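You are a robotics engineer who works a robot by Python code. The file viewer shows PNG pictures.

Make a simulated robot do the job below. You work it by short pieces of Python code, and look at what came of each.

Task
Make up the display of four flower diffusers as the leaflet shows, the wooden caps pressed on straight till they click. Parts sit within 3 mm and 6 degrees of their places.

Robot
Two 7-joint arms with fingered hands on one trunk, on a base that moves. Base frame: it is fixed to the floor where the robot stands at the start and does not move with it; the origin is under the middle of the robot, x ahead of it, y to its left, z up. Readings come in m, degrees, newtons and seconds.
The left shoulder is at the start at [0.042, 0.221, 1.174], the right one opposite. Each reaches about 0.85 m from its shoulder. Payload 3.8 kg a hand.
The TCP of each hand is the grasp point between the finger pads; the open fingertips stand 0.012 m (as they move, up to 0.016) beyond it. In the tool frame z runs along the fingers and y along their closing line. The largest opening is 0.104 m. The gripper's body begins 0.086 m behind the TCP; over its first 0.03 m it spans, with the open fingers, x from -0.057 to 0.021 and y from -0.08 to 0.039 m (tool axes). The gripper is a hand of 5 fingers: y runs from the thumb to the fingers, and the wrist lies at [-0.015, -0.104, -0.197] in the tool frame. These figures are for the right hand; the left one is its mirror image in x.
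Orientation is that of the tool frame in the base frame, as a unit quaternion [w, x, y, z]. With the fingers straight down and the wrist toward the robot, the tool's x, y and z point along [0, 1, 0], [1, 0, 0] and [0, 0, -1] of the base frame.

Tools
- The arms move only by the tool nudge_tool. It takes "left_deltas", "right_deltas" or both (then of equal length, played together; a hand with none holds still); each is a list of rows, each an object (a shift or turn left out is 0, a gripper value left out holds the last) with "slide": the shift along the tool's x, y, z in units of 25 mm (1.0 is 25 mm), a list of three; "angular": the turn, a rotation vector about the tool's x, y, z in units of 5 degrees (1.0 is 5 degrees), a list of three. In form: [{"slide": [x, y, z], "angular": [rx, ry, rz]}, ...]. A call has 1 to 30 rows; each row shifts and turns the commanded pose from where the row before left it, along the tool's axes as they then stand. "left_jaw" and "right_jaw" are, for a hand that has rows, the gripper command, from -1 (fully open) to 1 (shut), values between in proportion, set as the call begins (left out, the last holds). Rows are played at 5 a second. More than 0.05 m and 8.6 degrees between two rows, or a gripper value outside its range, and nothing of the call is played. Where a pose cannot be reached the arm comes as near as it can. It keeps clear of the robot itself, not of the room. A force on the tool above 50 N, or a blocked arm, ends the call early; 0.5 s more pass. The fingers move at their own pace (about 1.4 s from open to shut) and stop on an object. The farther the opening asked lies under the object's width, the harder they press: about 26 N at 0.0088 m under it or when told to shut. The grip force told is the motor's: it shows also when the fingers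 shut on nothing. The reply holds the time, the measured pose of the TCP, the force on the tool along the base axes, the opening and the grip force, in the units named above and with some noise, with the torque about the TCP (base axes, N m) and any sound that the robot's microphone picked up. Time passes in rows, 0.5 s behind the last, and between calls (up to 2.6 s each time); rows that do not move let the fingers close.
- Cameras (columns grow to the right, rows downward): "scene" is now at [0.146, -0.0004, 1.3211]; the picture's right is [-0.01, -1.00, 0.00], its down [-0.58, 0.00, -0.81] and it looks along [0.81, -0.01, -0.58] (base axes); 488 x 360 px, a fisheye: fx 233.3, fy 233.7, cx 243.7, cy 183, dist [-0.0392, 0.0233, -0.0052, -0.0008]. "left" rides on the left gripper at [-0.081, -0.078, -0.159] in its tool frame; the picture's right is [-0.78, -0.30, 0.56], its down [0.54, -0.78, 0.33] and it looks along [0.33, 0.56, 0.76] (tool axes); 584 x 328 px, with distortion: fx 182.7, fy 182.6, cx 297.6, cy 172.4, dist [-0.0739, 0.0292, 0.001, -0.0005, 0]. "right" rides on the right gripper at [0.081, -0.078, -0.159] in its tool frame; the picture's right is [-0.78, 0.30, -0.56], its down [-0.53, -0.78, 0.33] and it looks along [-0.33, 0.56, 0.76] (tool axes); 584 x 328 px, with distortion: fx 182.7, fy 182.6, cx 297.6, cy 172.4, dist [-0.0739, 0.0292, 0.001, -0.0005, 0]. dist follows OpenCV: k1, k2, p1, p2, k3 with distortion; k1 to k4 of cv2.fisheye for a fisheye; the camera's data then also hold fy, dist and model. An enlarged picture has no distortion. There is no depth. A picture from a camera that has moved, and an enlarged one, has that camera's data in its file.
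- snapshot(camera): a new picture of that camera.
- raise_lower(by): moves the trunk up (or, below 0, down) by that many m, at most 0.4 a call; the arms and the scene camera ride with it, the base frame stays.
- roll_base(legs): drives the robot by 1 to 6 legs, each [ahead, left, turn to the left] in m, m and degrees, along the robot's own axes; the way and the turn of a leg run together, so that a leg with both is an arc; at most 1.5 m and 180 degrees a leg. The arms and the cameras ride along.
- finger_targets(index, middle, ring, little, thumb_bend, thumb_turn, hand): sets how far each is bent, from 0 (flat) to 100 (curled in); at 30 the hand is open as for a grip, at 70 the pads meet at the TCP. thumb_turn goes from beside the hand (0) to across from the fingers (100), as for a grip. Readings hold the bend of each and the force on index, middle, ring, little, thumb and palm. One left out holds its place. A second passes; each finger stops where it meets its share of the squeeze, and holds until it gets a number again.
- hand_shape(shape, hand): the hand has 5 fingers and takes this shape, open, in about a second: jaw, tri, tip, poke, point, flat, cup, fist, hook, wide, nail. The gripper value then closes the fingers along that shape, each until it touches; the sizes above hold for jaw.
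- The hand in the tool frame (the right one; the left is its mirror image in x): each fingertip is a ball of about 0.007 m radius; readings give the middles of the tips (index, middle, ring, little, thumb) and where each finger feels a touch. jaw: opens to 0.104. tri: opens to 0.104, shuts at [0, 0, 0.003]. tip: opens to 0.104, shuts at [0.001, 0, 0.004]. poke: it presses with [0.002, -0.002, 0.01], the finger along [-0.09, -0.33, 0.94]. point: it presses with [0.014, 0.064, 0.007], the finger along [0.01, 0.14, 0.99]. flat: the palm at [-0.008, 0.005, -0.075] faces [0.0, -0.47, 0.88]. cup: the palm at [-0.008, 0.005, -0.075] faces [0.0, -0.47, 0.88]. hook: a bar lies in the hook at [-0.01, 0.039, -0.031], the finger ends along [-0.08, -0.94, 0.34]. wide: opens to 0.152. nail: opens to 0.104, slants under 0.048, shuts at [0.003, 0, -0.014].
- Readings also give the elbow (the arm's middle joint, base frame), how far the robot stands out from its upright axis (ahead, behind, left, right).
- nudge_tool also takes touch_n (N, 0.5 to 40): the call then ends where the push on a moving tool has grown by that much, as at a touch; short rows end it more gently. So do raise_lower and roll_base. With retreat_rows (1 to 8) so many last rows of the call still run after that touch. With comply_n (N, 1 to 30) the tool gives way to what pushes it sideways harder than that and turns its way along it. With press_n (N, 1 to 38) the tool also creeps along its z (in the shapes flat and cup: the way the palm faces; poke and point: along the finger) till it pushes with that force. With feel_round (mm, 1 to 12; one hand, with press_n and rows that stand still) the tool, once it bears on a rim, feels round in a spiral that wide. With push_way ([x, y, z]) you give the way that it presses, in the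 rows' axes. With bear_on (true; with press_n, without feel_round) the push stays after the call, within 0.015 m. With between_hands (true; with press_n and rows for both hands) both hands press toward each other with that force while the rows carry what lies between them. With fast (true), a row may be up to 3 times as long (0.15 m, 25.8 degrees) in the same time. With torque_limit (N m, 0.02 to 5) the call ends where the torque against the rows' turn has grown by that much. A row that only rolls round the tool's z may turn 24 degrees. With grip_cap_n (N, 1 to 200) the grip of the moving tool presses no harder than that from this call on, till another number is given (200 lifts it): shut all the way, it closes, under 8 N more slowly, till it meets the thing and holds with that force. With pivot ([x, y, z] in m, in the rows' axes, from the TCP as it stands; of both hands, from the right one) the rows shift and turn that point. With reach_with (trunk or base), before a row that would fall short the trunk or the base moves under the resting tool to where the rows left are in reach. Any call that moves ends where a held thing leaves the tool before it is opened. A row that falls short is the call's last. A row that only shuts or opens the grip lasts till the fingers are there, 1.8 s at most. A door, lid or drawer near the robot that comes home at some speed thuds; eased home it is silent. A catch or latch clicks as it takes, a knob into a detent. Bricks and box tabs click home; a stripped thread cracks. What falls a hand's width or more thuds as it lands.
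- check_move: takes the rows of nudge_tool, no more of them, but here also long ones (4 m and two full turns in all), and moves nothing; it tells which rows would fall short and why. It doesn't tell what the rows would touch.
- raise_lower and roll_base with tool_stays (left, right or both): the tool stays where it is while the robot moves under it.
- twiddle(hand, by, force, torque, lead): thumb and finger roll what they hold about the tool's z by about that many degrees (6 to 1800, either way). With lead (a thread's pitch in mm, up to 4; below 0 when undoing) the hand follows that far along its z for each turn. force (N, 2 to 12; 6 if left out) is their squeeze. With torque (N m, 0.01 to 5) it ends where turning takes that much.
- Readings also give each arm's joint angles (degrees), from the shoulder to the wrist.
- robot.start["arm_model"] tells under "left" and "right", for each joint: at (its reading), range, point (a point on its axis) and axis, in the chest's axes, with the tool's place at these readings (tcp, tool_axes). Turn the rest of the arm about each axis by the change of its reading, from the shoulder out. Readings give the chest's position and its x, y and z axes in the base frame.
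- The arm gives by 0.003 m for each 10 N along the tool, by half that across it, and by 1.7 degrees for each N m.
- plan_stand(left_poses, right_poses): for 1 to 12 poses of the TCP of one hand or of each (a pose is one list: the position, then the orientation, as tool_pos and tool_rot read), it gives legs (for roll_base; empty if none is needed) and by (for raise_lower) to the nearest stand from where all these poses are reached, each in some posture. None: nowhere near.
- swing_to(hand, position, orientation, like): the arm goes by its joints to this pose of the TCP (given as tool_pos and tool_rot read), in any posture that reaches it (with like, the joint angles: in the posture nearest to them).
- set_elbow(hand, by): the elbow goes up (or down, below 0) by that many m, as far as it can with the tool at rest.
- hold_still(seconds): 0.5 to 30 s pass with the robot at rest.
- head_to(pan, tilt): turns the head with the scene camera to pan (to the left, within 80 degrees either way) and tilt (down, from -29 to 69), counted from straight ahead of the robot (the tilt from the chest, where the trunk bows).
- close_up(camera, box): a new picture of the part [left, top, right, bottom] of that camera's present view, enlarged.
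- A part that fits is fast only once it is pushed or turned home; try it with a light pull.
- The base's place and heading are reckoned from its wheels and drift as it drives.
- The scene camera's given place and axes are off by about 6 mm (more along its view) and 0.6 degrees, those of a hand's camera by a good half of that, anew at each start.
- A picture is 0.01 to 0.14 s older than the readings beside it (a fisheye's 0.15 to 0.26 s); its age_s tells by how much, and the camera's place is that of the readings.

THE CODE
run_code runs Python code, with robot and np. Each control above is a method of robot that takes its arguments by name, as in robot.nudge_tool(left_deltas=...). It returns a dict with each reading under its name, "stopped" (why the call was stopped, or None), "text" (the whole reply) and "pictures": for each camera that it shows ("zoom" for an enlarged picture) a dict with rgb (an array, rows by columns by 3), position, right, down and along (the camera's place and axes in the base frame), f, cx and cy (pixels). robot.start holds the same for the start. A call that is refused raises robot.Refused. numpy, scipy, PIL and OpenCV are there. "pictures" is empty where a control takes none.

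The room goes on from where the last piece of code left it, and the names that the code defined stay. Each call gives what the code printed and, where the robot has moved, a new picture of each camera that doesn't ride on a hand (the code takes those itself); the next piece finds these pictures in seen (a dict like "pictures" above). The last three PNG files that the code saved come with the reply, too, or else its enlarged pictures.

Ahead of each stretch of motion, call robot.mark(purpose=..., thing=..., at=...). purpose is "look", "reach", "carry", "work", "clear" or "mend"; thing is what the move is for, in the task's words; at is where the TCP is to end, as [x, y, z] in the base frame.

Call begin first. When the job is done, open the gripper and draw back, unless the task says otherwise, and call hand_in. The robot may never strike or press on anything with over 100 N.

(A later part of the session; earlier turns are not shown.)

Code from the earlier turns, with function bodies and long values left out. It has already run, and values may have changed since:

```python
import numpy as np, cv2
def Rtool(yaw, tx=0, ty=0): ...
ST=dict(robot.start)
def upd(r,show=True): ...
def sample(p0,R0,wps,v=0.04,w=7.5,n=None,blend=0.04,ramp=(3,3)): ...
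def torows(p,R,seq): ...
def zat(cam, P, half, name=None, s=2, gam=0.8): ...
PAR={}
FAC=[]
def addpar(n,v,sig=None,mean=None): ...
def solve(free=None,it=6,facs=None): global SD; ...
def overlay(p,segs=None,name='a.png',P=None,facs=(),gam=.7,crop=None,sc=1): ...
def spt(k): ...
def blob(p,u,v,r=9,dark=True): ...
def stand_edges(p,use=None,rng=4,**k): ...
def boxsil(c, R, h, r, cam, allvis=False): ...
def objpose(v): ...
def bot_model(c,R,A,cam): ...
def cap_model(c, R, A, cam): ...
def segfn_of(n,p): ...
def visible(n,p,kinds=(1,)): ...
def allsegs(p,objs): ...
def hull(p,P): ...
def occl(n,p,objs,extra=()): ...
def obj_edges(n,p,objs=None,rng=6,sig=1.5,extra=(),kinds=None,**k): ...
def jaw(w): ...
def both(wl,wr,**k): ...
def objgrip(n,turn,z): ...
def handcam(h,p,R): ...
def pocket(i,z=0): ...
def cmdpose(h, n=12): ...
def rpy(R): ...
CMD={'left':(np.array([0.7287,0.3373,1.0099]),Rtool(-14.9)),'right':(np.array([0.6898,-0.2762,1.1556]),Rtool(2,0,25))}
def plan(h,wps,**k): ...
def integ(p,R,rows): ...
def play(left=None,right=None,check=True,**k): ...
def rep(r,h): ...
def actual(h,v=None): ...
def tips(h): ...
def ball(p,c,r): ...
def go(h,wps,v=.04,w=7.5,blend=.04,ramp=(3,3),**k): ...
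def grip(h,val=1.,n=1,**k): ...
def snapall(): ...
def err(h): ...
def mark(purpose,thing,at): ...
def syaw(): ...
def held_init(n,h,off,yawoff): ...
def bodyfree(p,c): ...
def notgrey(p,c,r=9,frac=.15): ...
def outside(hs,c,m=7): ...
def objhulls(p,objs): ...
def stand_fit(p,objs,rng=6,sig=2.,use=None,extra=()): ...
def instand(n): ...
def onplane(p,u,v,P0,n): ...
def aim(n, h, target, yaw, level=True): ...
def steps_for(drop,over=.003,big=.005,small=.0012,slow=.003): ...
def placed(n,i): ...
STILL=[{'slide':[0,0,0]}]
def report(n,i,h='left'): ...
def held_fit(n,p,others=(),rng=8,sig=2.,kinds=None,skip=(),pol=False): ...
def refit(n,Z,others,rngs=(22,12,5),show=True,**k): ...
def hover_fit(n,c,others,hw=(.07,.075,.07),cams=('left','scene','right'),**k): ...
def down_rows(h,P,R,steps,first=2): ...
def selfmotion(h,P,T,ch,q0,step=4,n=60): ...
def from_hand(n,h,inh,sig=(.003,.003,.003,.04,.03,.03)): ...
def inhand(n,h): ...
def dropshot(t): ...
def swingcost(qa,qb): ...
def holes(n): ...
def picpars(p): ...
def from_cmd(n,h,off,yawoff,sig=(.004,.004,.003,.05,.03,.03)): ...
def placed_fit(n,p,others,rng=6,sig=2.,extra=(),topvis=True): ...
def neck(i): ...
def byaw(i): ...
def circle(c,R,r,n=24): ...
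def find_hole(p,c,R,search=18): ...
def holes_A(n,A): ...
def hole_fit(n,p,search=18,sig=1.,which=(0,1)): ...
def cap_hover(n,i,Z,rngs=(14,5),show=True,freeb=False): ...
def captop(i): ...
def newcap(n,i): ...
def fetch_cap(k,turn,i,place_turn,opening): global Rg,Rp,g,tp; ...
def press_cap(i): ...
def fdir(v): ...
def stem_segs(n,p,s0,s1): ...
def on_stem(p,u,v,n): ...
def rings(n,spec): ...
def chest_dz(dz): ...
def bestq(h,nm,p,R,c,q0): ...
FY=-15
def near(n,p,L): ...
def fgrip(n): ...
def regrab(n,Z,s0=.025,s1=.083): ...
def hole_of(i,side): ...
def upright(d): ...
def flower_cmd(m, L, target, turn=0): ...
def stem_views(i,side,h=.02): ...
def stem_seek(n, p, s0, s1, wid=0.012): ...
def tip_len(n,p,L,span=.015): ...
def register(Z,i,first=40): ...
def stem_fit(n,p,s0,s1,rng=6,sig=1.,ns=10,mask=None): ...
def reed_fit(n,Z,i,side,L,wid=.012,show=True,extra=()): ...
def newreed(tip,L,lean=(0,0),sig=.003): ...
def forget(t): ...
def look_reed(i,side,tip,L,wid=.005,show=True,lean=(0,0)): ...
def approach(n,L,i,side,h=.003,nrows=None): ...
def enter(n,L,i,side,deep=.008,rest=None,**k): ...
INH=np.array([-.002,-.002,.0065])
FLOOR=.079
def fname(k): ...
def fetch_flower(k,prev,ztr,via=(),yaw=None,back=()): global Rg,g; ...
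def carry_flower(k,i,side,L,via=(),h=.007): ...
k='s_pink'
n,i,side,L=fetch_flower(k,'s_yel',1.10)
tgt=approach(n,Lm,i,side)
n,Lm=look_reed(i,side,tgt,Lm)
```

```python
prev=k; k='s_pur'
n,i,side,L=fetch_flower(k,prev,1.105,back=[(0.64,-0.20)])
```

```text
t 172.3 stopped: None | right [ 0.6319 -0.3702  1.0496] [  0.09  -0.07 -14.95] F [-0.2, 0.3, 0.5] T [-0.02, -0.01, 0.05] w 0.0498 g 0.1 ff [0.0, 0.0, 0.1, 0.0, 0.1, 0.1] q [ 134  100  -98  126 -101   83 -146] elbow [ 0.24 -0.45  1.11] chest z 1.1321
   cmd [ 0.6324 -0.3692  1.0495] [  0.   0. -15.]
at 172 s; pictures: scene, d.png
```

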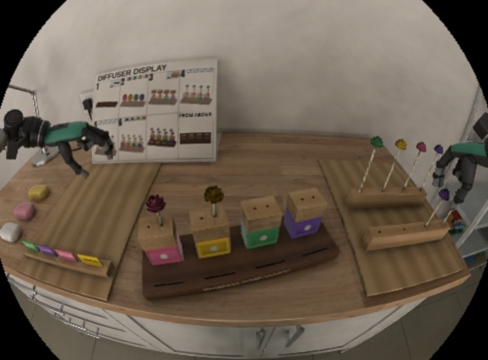

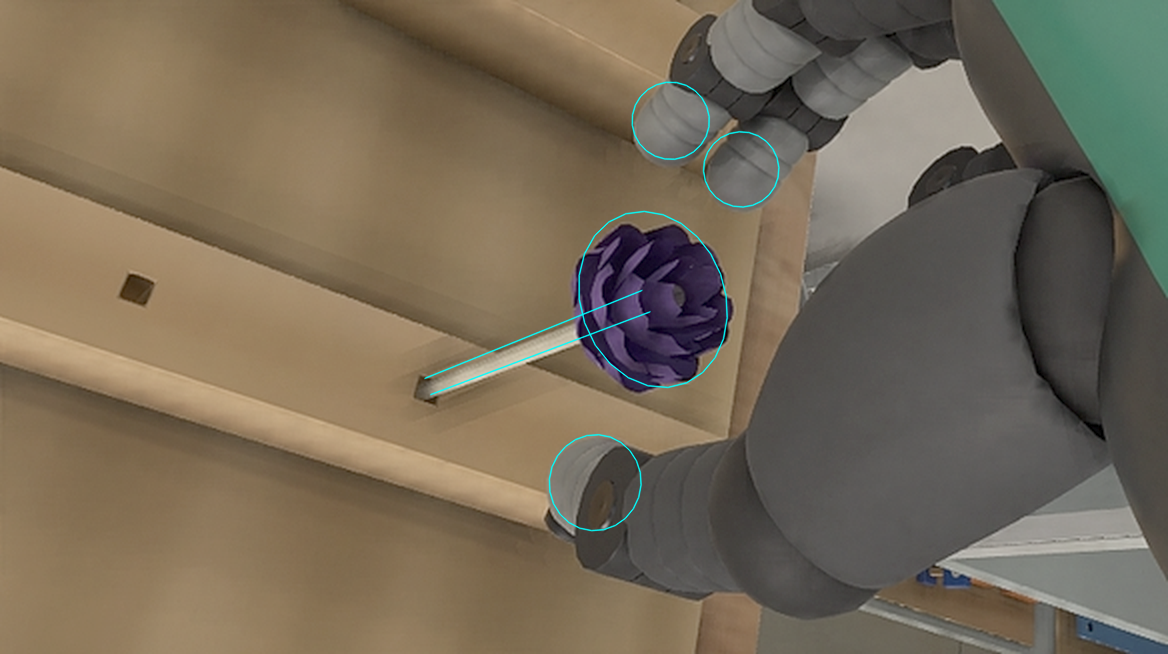

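```python
n,Lm=carry_flower(k,i,side,L)
```

```text
t 174.3 stopped: None | right [ 0.6322 -0.3699  1.05  ] [  0.09  -0.07 -14.95] F [-0.1, 0.2, 1.3] T [-0.02, -0.02, 0.0] w 0.0181 g 3.9 ff [2.5, 2.6, 0.0, 0.1, 4.7, 0.0] q [ 134  100  -98  126 -101   83 -146] elbow [ 0.24 -0.45  1.11] chest z 1.1321
   left_mean force : [-0.02, 0.09, 0.02]
   right_mean force : [0.01, -0.27, 0.28]
   right_touch : [[0.0069, 0.0085, 0.0054], [-0.0081, 0.0109, 0.0052], None, None, [-0.0009, -0.0135, 0.0037]]
   cmd [ 0.6324 -0.3692  1.0495] [  0.   0. -15.]
t 175.5 stopped: stopped in row 4 (right hand): the held thing left the tool; the commanded pose is now the measured one | right [ 0.6318 -0.3706  1.074 ] [  0.09  -0.07 -14.95] F [-0.4, 0.7, 0.3] T [0.01, 0.0, -0.01] w 0.0029 g 0.0 ff [0.1, 0.1, 0.1, 0.1, 0.0, 0.0] q [ 134   98  -95  124  -99   86 -146] elbow [ 0.25 -0.45  1.12] chest z 1.1321
   stopped in row 4 (right hand) : the held thing left the tool; the commanded pose is now the measured one
   cmd [ 0.6316 -0.3698  1.0735] [  0.07  -0.13 -15.03]
Traceback (most recent call last):
  File "code80", line 7, in look_reed
    snapall(); n=newreed(tip,L,lean); Z=stem_views(i,side,.012); X=[zat('scene',hole_of(i,side)+[0,0,.065],.05)]
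                                        ~~~~~~~~~~^^^^^^^^^^^^^
  File "code77", line 21, in stem_views
    c=hole_of(i,side)+[0,0,h]; return [zat(cm,c,w) for cm,w in(('right',.04),('scene',.045),('left',.035))]
                                       ~~~^^^^^^^^
  File "code15", line 11, in zat
    z=zoom(box,name,cam,s,gam); return tag(z,cam,EPOCH,p['shot'])
  File "code5", line 41, in zoom
    r=robot.close_up(camera=cam,box=[float(b) for b in box]); z=up(r['pictures']['zoom'],s)
Refused: -19.818446413732502 is not a number from 0 to 584
at 175 s; pictures: scene
```

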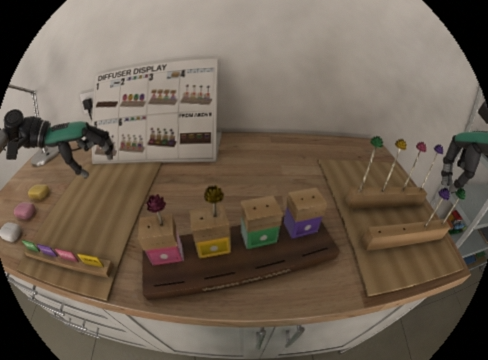

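```python
snapall()
nf='f_s_pur'; print(PAR[nf], INH, [ (kk,PAR['f_'+kk]) for kk in ['s_yel','s_pink','s_pur','s_grn','t_grn','t_yel','t_pink','t_pur']])
z=zat('right',PAR[nf][:3]-[0,0,.02],.07); T=tips('right')
overlay(z,rings(nf,[(.003,.015)])+list(stem_segs(nf,z,0,PAR[nf][2]-.955)(PAR))+sum([ball(z,T[j],.007) for j in(0,1,4)],[]),'a.png')
z2=zat('scene',PAR[nf][:3]-[0,0.02,.01],.07)
overlay(z2,rings(nf,[(.003,.015)])+rings('f_s_grn',[(.003,.015)])+list(stem_segs(nf,z2,0,PAR[nf][2]-.955)(PAR))+sum([ball(z2,T[j],.007) for j in(0,1,4)],[]),'b.png')
```

```text
[ 0.6301 -0.3699  1.043   0.015  -0.0204] [-0.002  -0.002   0.0065] [('s_yel', array([ 0.6454, -0.2354,  1.043 ,  0.0177,  0.0078])), ('s_pink', array([ 0.6382, -0.3023,  1.043 ,  0.0201, -0.0057])), ('s_pur', array([ 0.6301, -0.3699,  1.043 ,  0.015 , -0.0204])), ('s_grn', array([ 0.6235, -0.4338,  1.043 ,  0.022 , -0.0022])), ('t_grn', array([ 0.7649, -0.253 ,  1.079 ,  0.019 , -0.0248])), ('t_yel', array([ 0.757 , -0.3185,  1.079 ,  0.0133, -0.0205])), ('t_pink', array([ 0.7491, -0.3838,  1.079 ,  0.0068, -0.0147])), ('t_pur', array([ 0.741 , -0.4488,  1.079 ,  0.0054, -0.0115]))]
at 175 s; pictures: a.png, b.png
```

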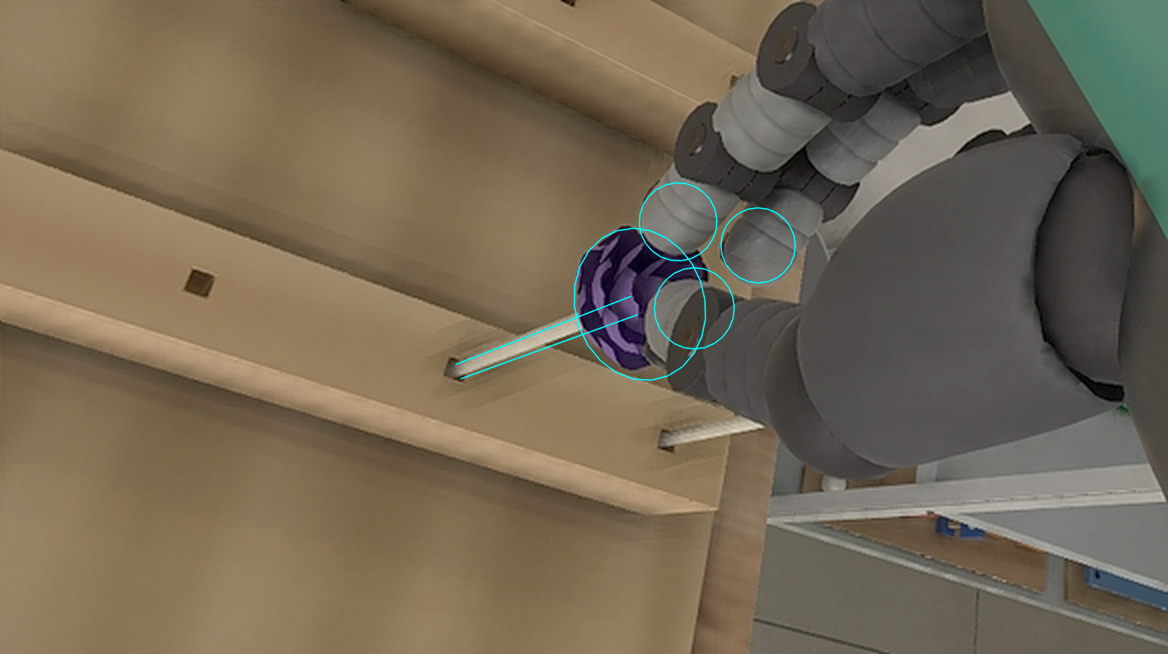

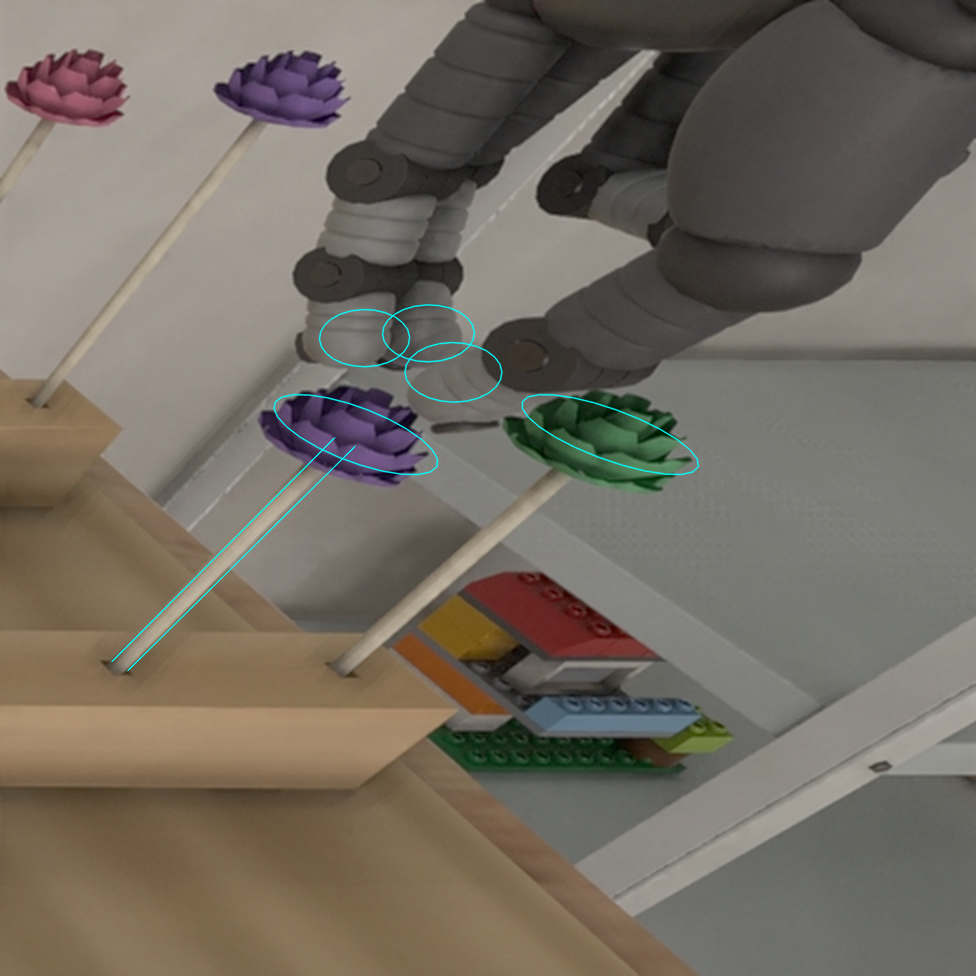

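```python
print({kk:v for kk,v in ST.items() if kk.startswith('right') and 'tip' in kk})
old=PAR[nf].copy()
addpar('f_s_pur2',old,[.004,.004,1e-6,.03,.03])
Z=[zat('right',old[:3]-[0,0,.045],.05),zat('scene',old[:3]-[0,0,.045],.06)]
F=[stem_seek('f_s_pur2',p,.012,.084,.006) for p in Z]; solve(free=['f_s_pur2'])
for rng in (10,5):
    F=[stem_fit('f_s_pur2',p,.022 if j==0 else .012,.084,rng=rng,sig=1.5,ns=20) if j else stem_fit('f_s_pur2',p,.04,.084,rng=rng,sig=1.5,ns=20) for j,p in enumerate(Z)]; q=solve(free=['f_s_pur2'])
v=PAR['f_s_pur2']; print(q,v,'axis at hole',v[:3]-fdir(v)*.088,'old',old[:3]-fdir(old)*.088)
T=tips('right'); print(T)
for p,f,nm in zip(Z,F,('a.png','b.png')): overlay(p,rings('f_s_pur2',[(.003,.015)])+list(stem_segs('f_s_pur2',p,0,.088)(PAR))+sum([ball(p,T[j],.007) for j in(0,1,4)],[]),nm,facs=[f])
```

```text
{'right_fingertips': [[0.0085, 0.0046, 0.0038], [-0.0087, 0.0094, 0.0038], [-0.0251, -0.0065, -0.055], [-0.036, -0.0077, -0.0615], [0.0004, -0.009, 0.0025]]}
(0.27, 0.0) [ 0.6299 -0.3675  1.043   0.0278 -0.0293] axis at hole [ 0.6275 -0.3649  0.9551] old [ 0.6288 -0.3681  0.955 ]
[[ 0.6386 -0.362   1.0704]
 [ 0.6388 -0.3798  1.0703]
 [ 0.6192 -0.3917  1.1291]
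 [ 0.6152 -0.4019  1.1356]
 [ 0.6234 -0.3663  1.0717]]
at 175 s; pictures: a.png, b.png
```

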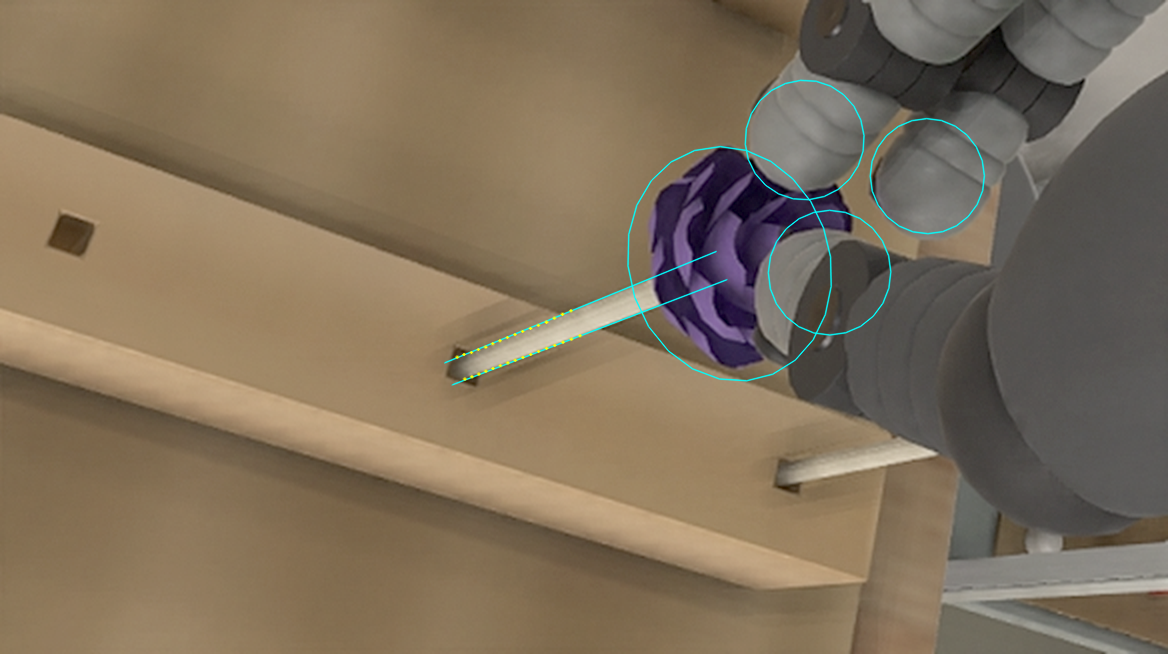

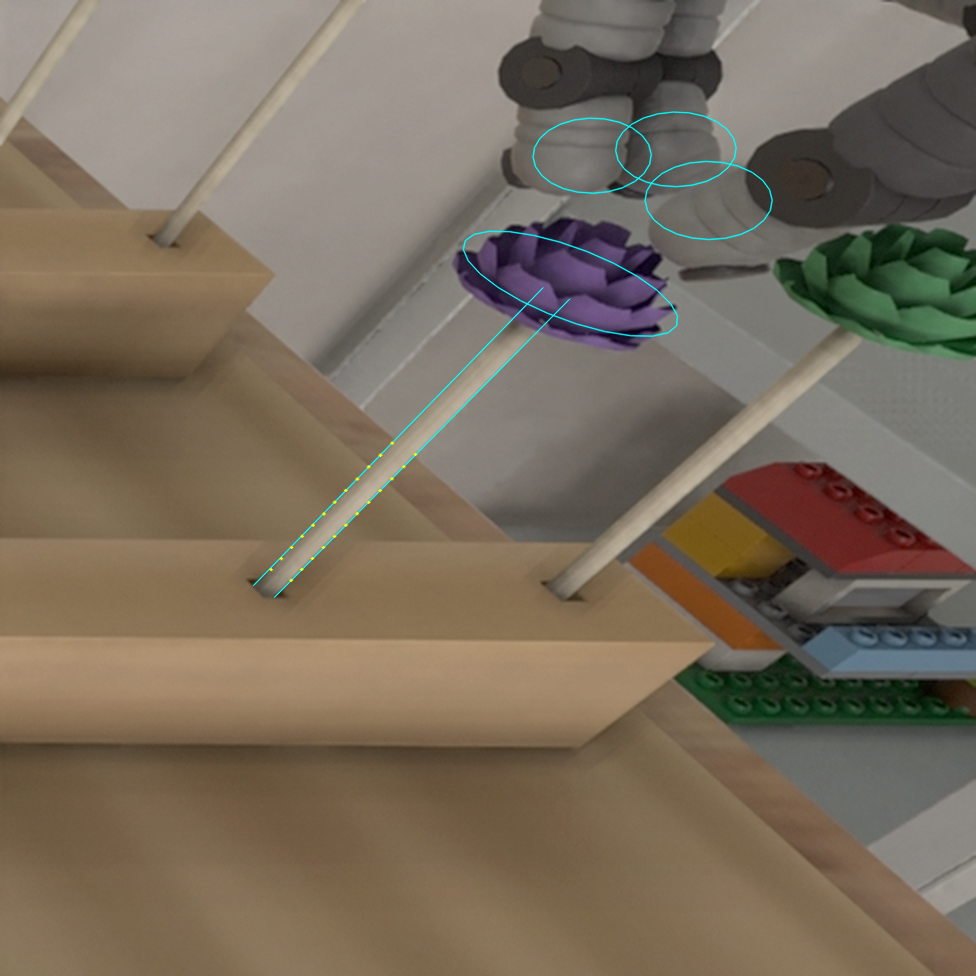

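```python
FAC[:]=[f for f in FAC if 'f_s_pur2' not in f['pars']]
g=np.array([0.6292,-0.3670,1.048]); Rg=Rtool(FY)
p0,R0_=CMD['right']
mark('mend',fname(k),g)
play(right=plan('right',[(np.r_[g[:2],p0[2]],Rg)],n=3,ramp=(1,1))+torows(np.r_[g[:2],p0[2]],Rg,sample(np.r_[g[:2],p0[2]],Rg,[(g,Rg)],n=4,ramp=(1,2)))+STILL,right_jaw=jaw(.048))
snapall(); z=zat('right',PAR[nf][:3]-[0,0,.02],.06); T=tips('right')
overlay(z,rings(nf,[(.003,.015)])+list(stem_segs(nf,z,0,PAR[nf][2]-.955)(PAR))+sum([ball(z,T[j],.007) for j in(0,1,4)],[]),'d.png');
```

```text
t 177.3 stopped: None | right [ 0.6297 -0.367   1.0461] [  0.09  -0.07 -14.95] F [0.4, 0.3, -0.2] T [-0.01, 0.0, -0.01] w 0.0474 g 0.1 ff [0.0, 0.1, 0.0, 0.0, 0.1, 0.0] q [ 131  100  -96  127 -101   83 -145] elbow [ 0.24 -0.44  1.11] chest z 1.1321
   cmd [ 0.6292 -0.367   1.048 ] [  0.   0. -15.]
at 177 s; pictures: scene, d.png
```

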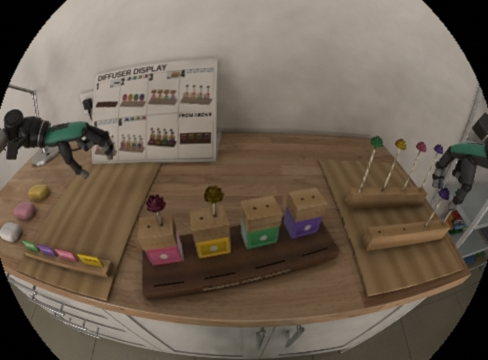

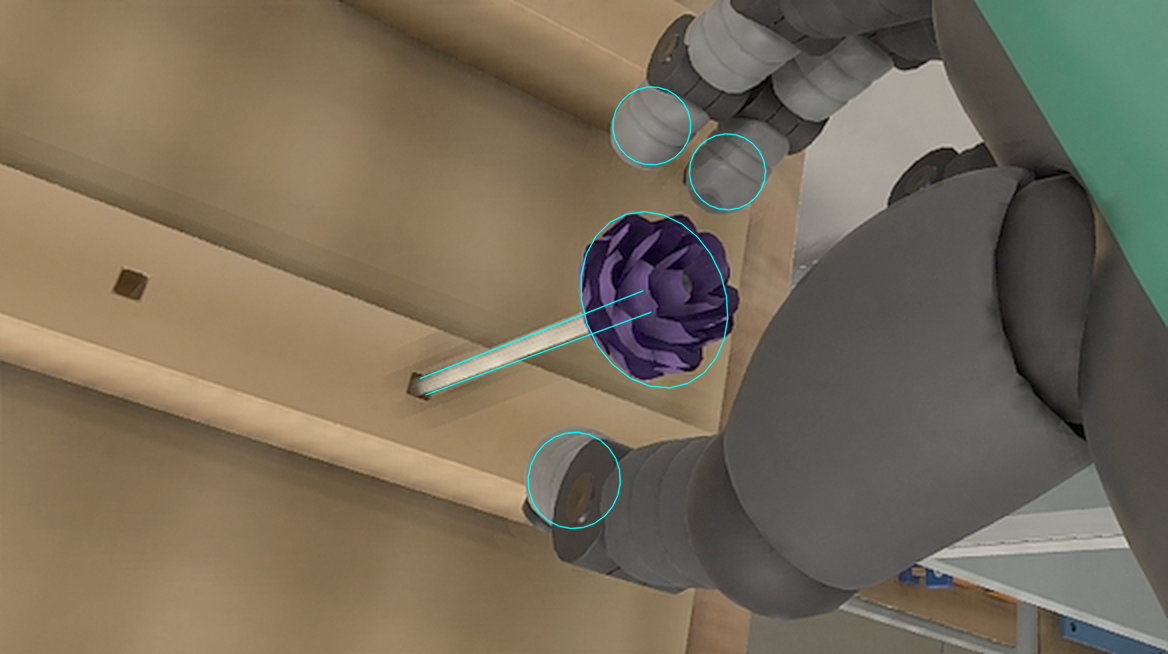

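```python
def grip_info(h='right'):
    T=np.array(ST[h+'_fingertips']); C=ST[h+'_touch']; o=[]
    for j in(0,1,4):
        if C[j] is not None:
            d=np.array(C[j])-T[j]; print('  finger',j,'tip',T[j]*1000,'touch',np.array(C[j])*1000,'elev deg',round(np.degrees(np.arcsin(d[2]/np.linalg.norm(d))),1)); o.append(C[j])
    if len(o)==3:
        o=np.array(o); s=np.linalg.solve(np.c_[2*o[:,:2],np.ones(3)],(o[:,:2]**2).sum(1)); print('  centre mm',s[:2]*1000,'r',1000*np.sqrt(s[2]+s[0]**2+s[1]**2)); return s[:2]
grip('right',1.,n=3,grip_cap_n=6); grip_info()
```

```text
t 179.2 stopped: None | right [ 0.6302 -0.3669  1.048 ] [  0.09  -0.07 -14.95] F [-0.9, 1.5, 1.0] T [0.0, 0.0, 0.02] w 0.0155 g 5.3 ff [3.2, 4.0, 0.0, 0.0, 6.1, 0.0] q [ 131  100  -96  127 -101   83 -145] elbow [ 0.24 -0.44  1.11] chest z 1.1321
   left_mean force : [-0.07, -0.03, 0.22]
   right_mean force : [0.21, 0.06, 0.14]
   right_touch : [[0.0053, 0.0088, 0.0047], [-0.008, 0.0127, 0.0051], None, None, [-0.0008, -0.0137, 0.0033]]
   cmd [ 0.6292 -0.367   1.048 ] [  0.   0. -15.]
  finger 0 tip [ 9.  11.7  4.5] touch [5.3 8.8 4.7] elev deg 2.4
  finger 1 tip [-9.8 16.8  3.5] touch [-8.  12.7  5.1] elev deg 19.7
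  finger 4 tip [  1.5 -19.1   2.3] touch [ -0.8 -13.7   3.3] elev deg 9.7
  centre mm [-4.6705 -0.5738] r 13.684977737947188
at 179 s; pictures: scene
```

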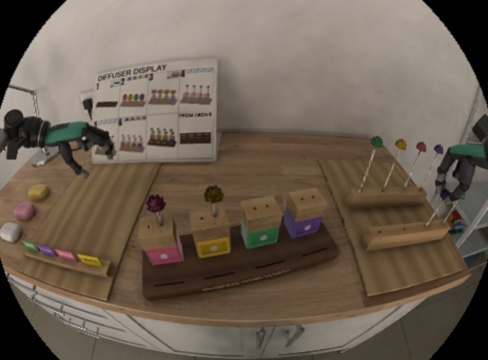

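```python
r=upd(robot.hold_still(seconds=1.0)); rep(r,'right'); grip_info()
snapall(); z=zat('right',PAR[nf][:3]-[0,0,.0],.03); T=tips('right')
overlay(z,rings(nf,[(.003,.015)])+list(stem_segs(nf,z,0,PAR[nf][2]-.955)(PAR))+sum([ball(z,T[j],.007) for j in(0,1,4)],[]),'a.png');
z=zat('scene',PAR[nf][:3]-[0,0,.0],.03); overlay(z,None,'b.png');
```

```text
t 180.2 stopped: None | right [ 0.6302 -0.367   1.0478] [  0.09  -0.07 -14.95] F [0.6, 0.5, 0.4] T [0.03, 0.0, -0.03] w 0.017 g 4.4 ff [2.3, 3.8, 0.0, 0.0, 4.9, 0.1] q [ 131  100  -96  127 -101   83 -145] elbow [ 0.24 -0.44  1.11] chest z 1.1321
   left_mean force : [-0.02, 0.0, -0.08]
   right_mean force : [0.14, 0.49, 0.56]
   right_touch : [[0.0041, 0.0092, 0.0052], [-0.0085, 0.0123, 0.0047], None, None, [-0.0007, -0.0146, 0.0034]]
  finger 0 tip [ 9.  11.7  4.5] touch [4.1 9.2 5.2] elev deg 7.3
  finger 1 tip [-9.8 16.8  3.5] touch [-8.5 12.3  4.7] elev deg 14.4
  finger 4 tip [ -0.1 -19.6   3.1] touch [ -0.7 -14.6   3.4] elev deg 3.4
  centre mm [-5.1683 -1.3148] r 14.016513341561513
at 180 s; pictures: scene, a.png, b.png
```

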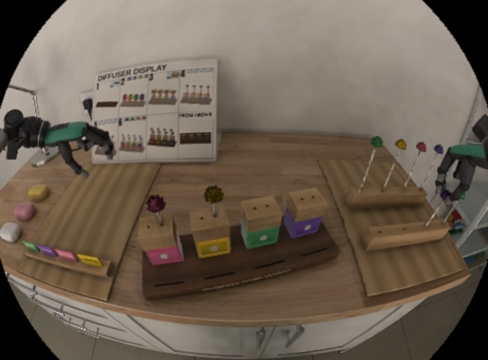

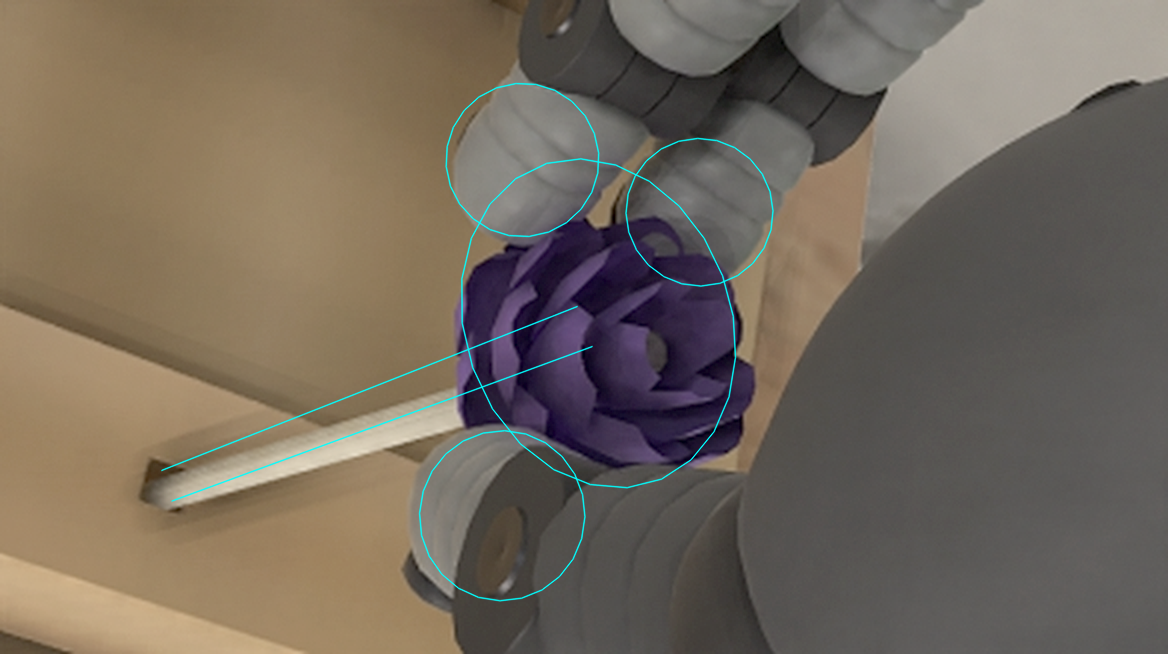

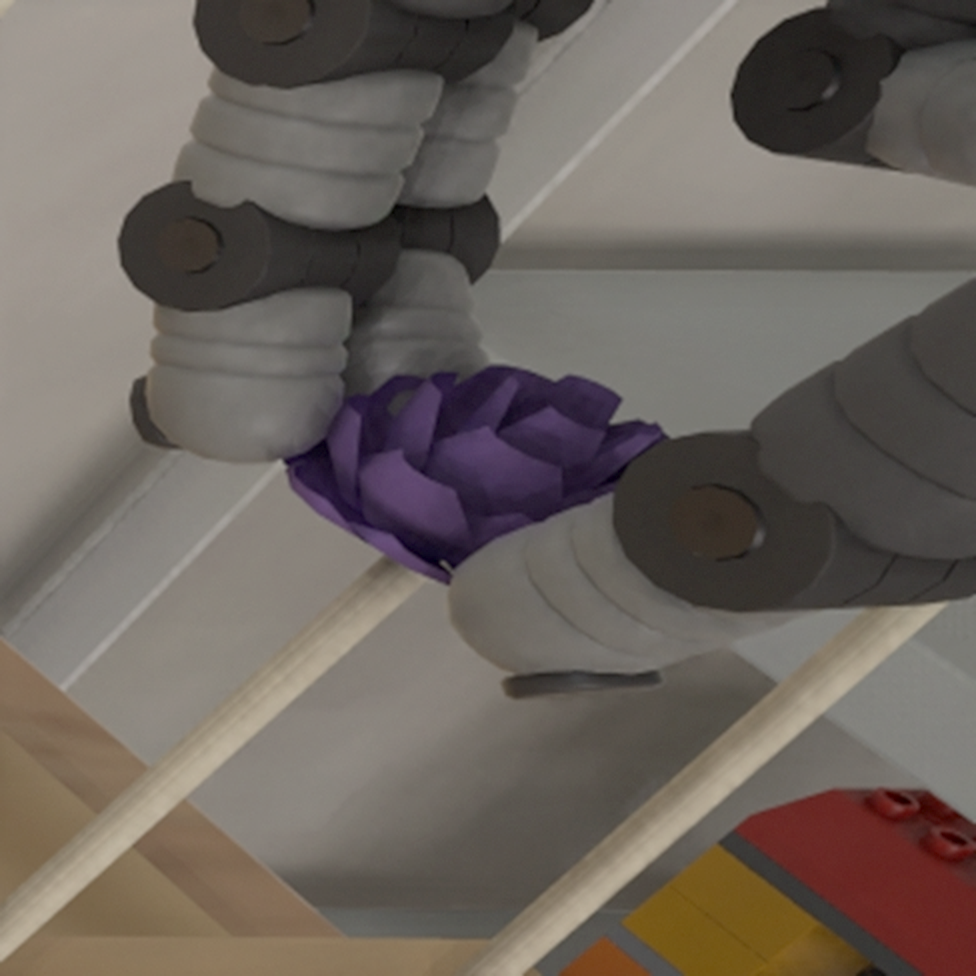

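```python
g=np.array([0.6280,-0.3712,1.046]); p0,R0_=CMD['right']
mark('mend',fname(k),g)
play(right=STILL*2+plan('right',[(g,Rg)],n=2,ramp=(1,1))+STILL*2,right_jaw=jaw(.040))
snapall(); z=zat('right',PAR[nf][:3]-[0,0,.0],.03); T=tips('right')
pa,Ra=actual('right'); addpar('f_tmp',list(pa+Ra@[0,-.002,0]*np.array([1,1,0])*1)[:2]+[1.043,0,0])
overlay(z,rings('f_tmp',[(.003,.015)])+list(stem_segs('f_tmp',z,0,.088)(PAR))+sum([ball(z,T[j],.007) for j in(0,1,4)],[]),'a.png');
z=zat('scene',PAR[nf][:3]-[0,0,.0],.03); overlay(z,rings('f_tmp',[(.003,.015)])+list(stem_segs('f_tmp',z,0,.088)(PAR))+sum([ball(z,T[j],.007) for j in(0,1,4)],[]),'b.png'); print(PAR['f_tmp'])
```

```text
t 182.5 stopped: None | right [ 0.628  -0.3718  1.046 ] [  0.09  -0.07 -14.95] F [-1.2, 0.0, 0.4] T [0.01, -0.03, 0.01] w 0.0383 g 0.1 ff [0.1, 0.0, 0.1, 0.0, 0.1, 0.1] q [ 130  101  -96  127 -101   82 -146] elbow [ 0.24 -0.44  1.11] chest z 1.1321
   left_mean force : [-0.1, -0.32, 0.19]
   right_mean force : [0.13, 0.09, -0.1]
   cmd [ 0.628  -0.3712  1.046 ] [  0.   0. -15.]
[ 0.6255 -0.3708  1.043   0.      0.    ]
at 183 s; pictures: scene, a.png, b.png
```

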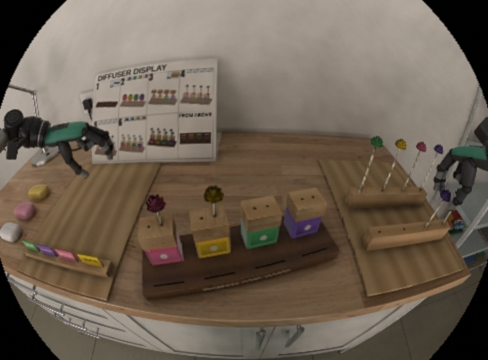

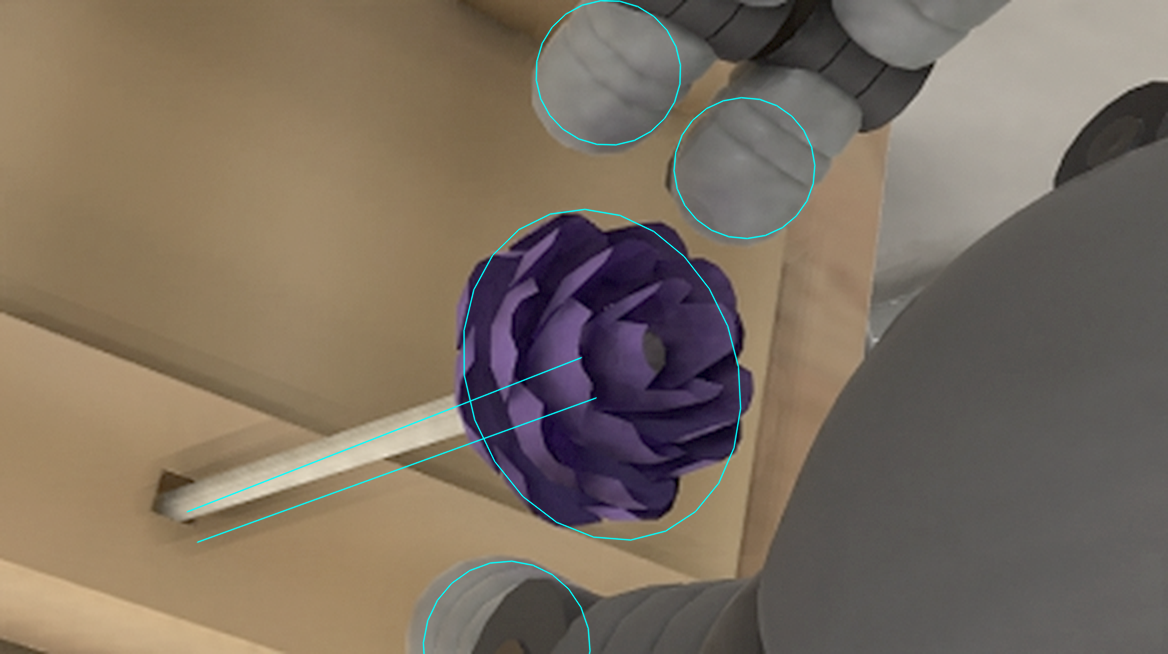

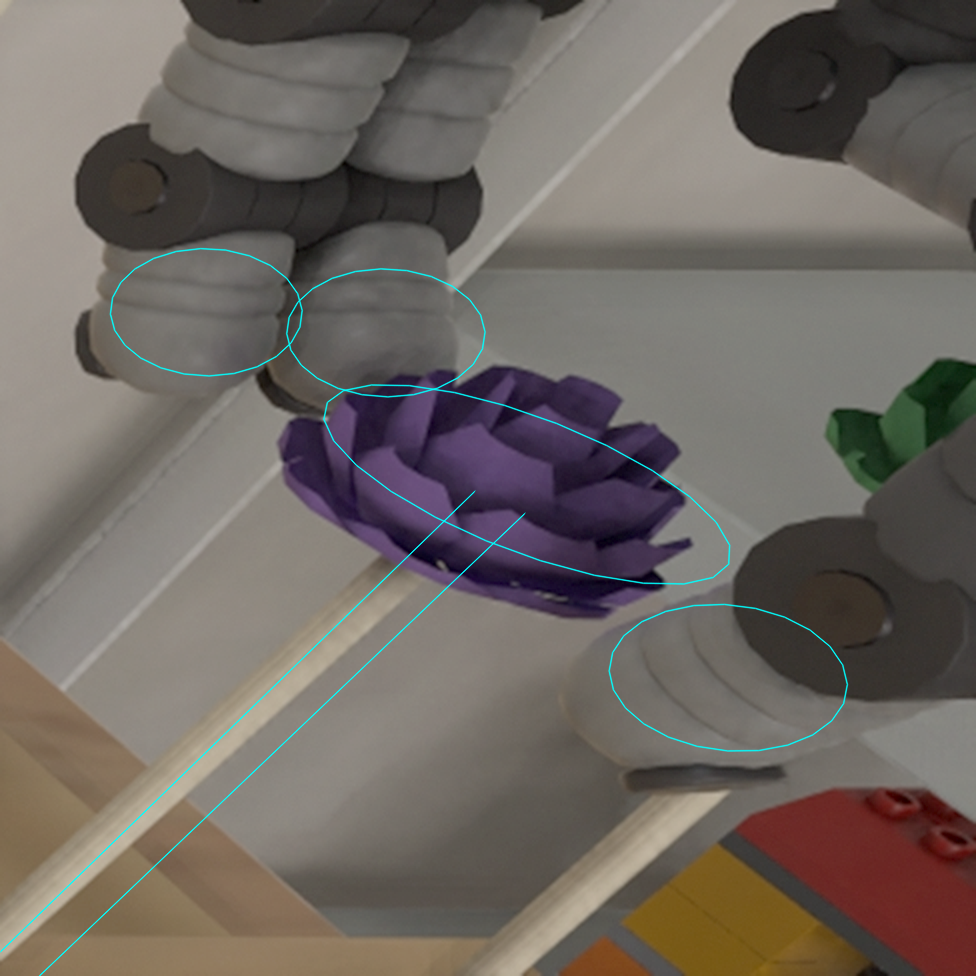

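```python
grip('right',1.,n=2,grip_cap_n=5); grip_info()
snapall(); z=zat('right',PAR[nf][:3]-[0,0,.0],.03); T=tips('right')
pa,Ra=actual('right'); addpar('f_tmp',list(pa+Ra@[0,-.002,0]*np.array([1,1,0])*1)[:2]+[1.043,0,0])
overlay(z,rings('f_tmp',[(.003,.015)])+list(stem_segs('f_tmp',z,0,.088)(PAR))+sum([ball(z,T[j],.007) for j in(0,1,4)],[]),'a.png');
```

```text
t 183.8 stopped: None | right [ 0.6281 -0.3716  1.046 ] [  0.09  -0.07 -14.95] F [0.2, -0.2, 0.4] T [0.0, -0.01, 0.0] w 0.0215 g 5.0 ff [2.6, 2.6, 0.0, 0.0, 5.2, 0.0] q [ 130  101  -96  127 -101   83 -146] elbow [ 0.24 -0.44  1.11] chest z 1.1321
   left_mean force : [-0.04, 0.04, -0.11]
   right_mean force : [0.17, 0.16, 0.23]
   right_touch : [[0.0075, 0.0128, 0.0037], [-0.0073, 0.0121, 0.0046], None, None, [0.0004, -0.0137, 0.0032]]
   cmd [ 0.628  -0.3712  1.046 ] [  0.   0. -15.]
  finger 0 tip [ 8.4 18.5  3.9] touch [ 7.5 12.8  3.7] elev deg -2.0
  finger 1 tip [-9.1 18.1  4.3] touch [-7.3 12.1  4.6] elev deg 2.7
  finger 4 tip [  0.5 -18.7   3.5] touch [  0.4 -13.7   3.2] elev deg -3.4
  centre mm [0.6686 0.4292] r 14.131732278281223
at 184 s; pictures: scene, a.png
```

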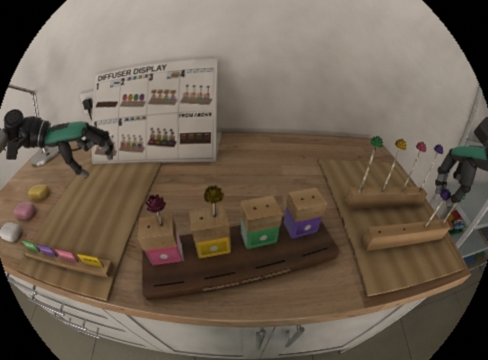

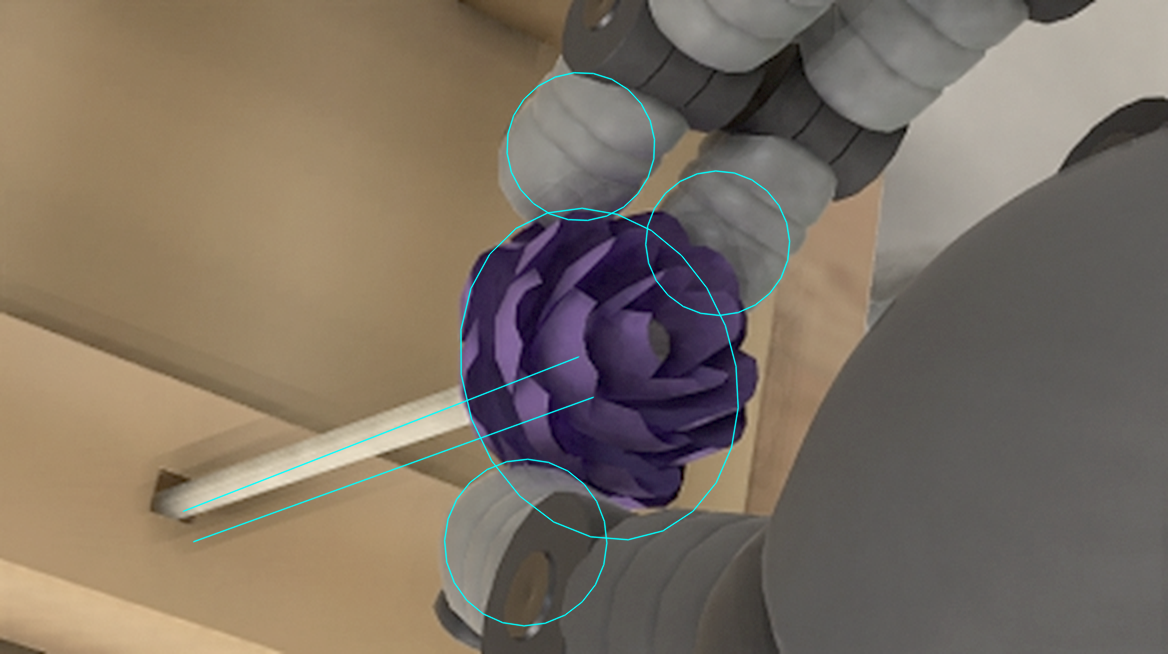

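```python
INH=np.array([0.,-0.0005,0.0035])
def carry_flower2(k,i,side,L,via=(),h=.007,shift=(0,0),dry=False):
    p0,R0_=CMD['right']; Rp=Rtool(FY); tip=hole_of(i,side)+[0,0,h]; tp=tip-Rp@(INH+[0,0,L]); zc=tp[2]+.010
    s=np.r_[shift,0]; seq=[(p0+s*f+[0,0,z],R0_) for f,z in((.7,.002),(1,.007),(1,.016),(1,.029))]; p1=seq[-1][0]
    seq+=sample(p1,R0_,[(np.r_[p1[:2],zc],R0_,.04)]+[(np.r_[v,zc],Rp,.06) for v in via]+[(np.r_[tp[:2],zc],Rp,.02),(tp,Rp)],v=.035,ramp=(2,4))
    rows=torows(p0,R0_,seq)+STILL*2
    c=robot.check_move(right_deltas=rows); assert 'every row' in c['text'],c['text']
    if dry: print(len(rows)); print(np.array([q[0] for q in seq])); return
    mark('carry',fname(k),tp-[0,0,h+FLOOR])
    r=play(right=rows,check=False); assert not r['stopped']; grip_info()
    return look_reed(i,side,tip,L,wid=.010)
carry_flower2(k,i,side,L,shift=(0.0006,0.0025),dry=True)
```

```text
18
[[ 0.6284 -0.3695  1.048 ]
 [ 0.6286 -0.3687  1.053 ]
 [ 0.6286 -0.3687  1.062 ]
 [ 0.6286 -0.3687  1.075 ]
 [ 0.6286 -0.3687  1.0922]
 [ 0.6291 -0.3667  1.1265]
 [ 0.6359 -0.3426  1.1474]
 [ 0.6452 -0.3095  1.1486]
 [ 0.6545 -0.2763  1.1486]
 [ 0.6637 -0.2431  1.1486]
 [ 0.673  -0.2099  1.1486]
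 [ 0.6823 -0.1768  1.1486]
 [ 0.6916 -0.1436  1.1486]
 [ 0.6986 -0.1187  1.1486]
 [ 0.7031 -0.1024  1.1463]
 [ 0.7037 -0.1004  1.1386]]
at 184 s; pictures: scene
```

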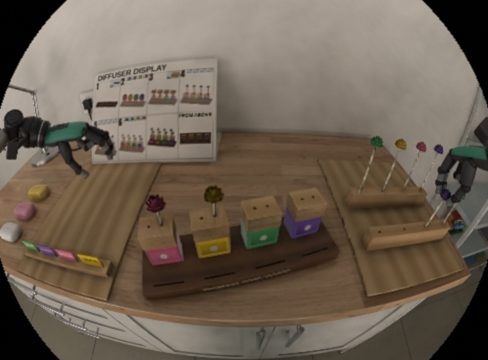

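```python
n,Lm=carry_flower2(k,i,side,L,shift=(0.0006,0.0025))
```

```text
t 187.6 stopped: None | right [ 0.7051 -0.0997  1.1386] [  0.09  -0.07 -14.95] F [0.5, -0.4, -0.8] T [-0.06, 0.0, 0.02] w 0.0215 g 4.6 ff [2.6, 2.7, 0.0, 0.1, 4.8, 0.0] q [ 136   47  -92  115  -93   93 -104] elbow [ 0.45 -0.37  1.26] chest z 1.1316
   left_mean force : [0.13, 0.01, 0.29]
   right_mean force : [-0.1, -0.19, 0.44]
   right_touch : [[0.0081, 0.0133, 0.0048], [-0.0064, 0.0133, 0.0054], None, None, [-0.0002, -0.0138, 0.0044]]
   cmd [ 0.7037 -0.1004  1.1386] [  0.   0. -15.]
  finger 0 tip [ 8.4 18.5  3.9] touch [ 8.1 13.3  4.8] elev deg 9.8
  finger 1 tip [-9.1 18.1  4.3] touch [-6.4 13.3  5.4] elev deg 11.3
  finger 4 tip [  0.5 -18.7   3.5] touch [ -0.2 -13.8   4.4] elev deg 10.3
  centre mm [0.85   0.6994] r 14.537415473386313
reg (0.21, 0.0) [2, 2, 4] [28, 25, 10] [array([ 1.5,  0.2, -0.5]), array([-0.1, -0. ,  0.1]), array([-0. ,  1.1,  0. ])]
seek [15.0, 15.0, 15.0, 15.0]
(0.27, 0.0) [10, 36, 0, 48] L [0.1222 0.1226 0.1212] tip-hole mm [2.7661 5.3359 6.4816] line at cap [2.8821 5.5425] lean [-1.0256 -1.8264] sd [0.7412 0.4274]
at 188 s; pictures: scene, a.png, b.png, c.png
```

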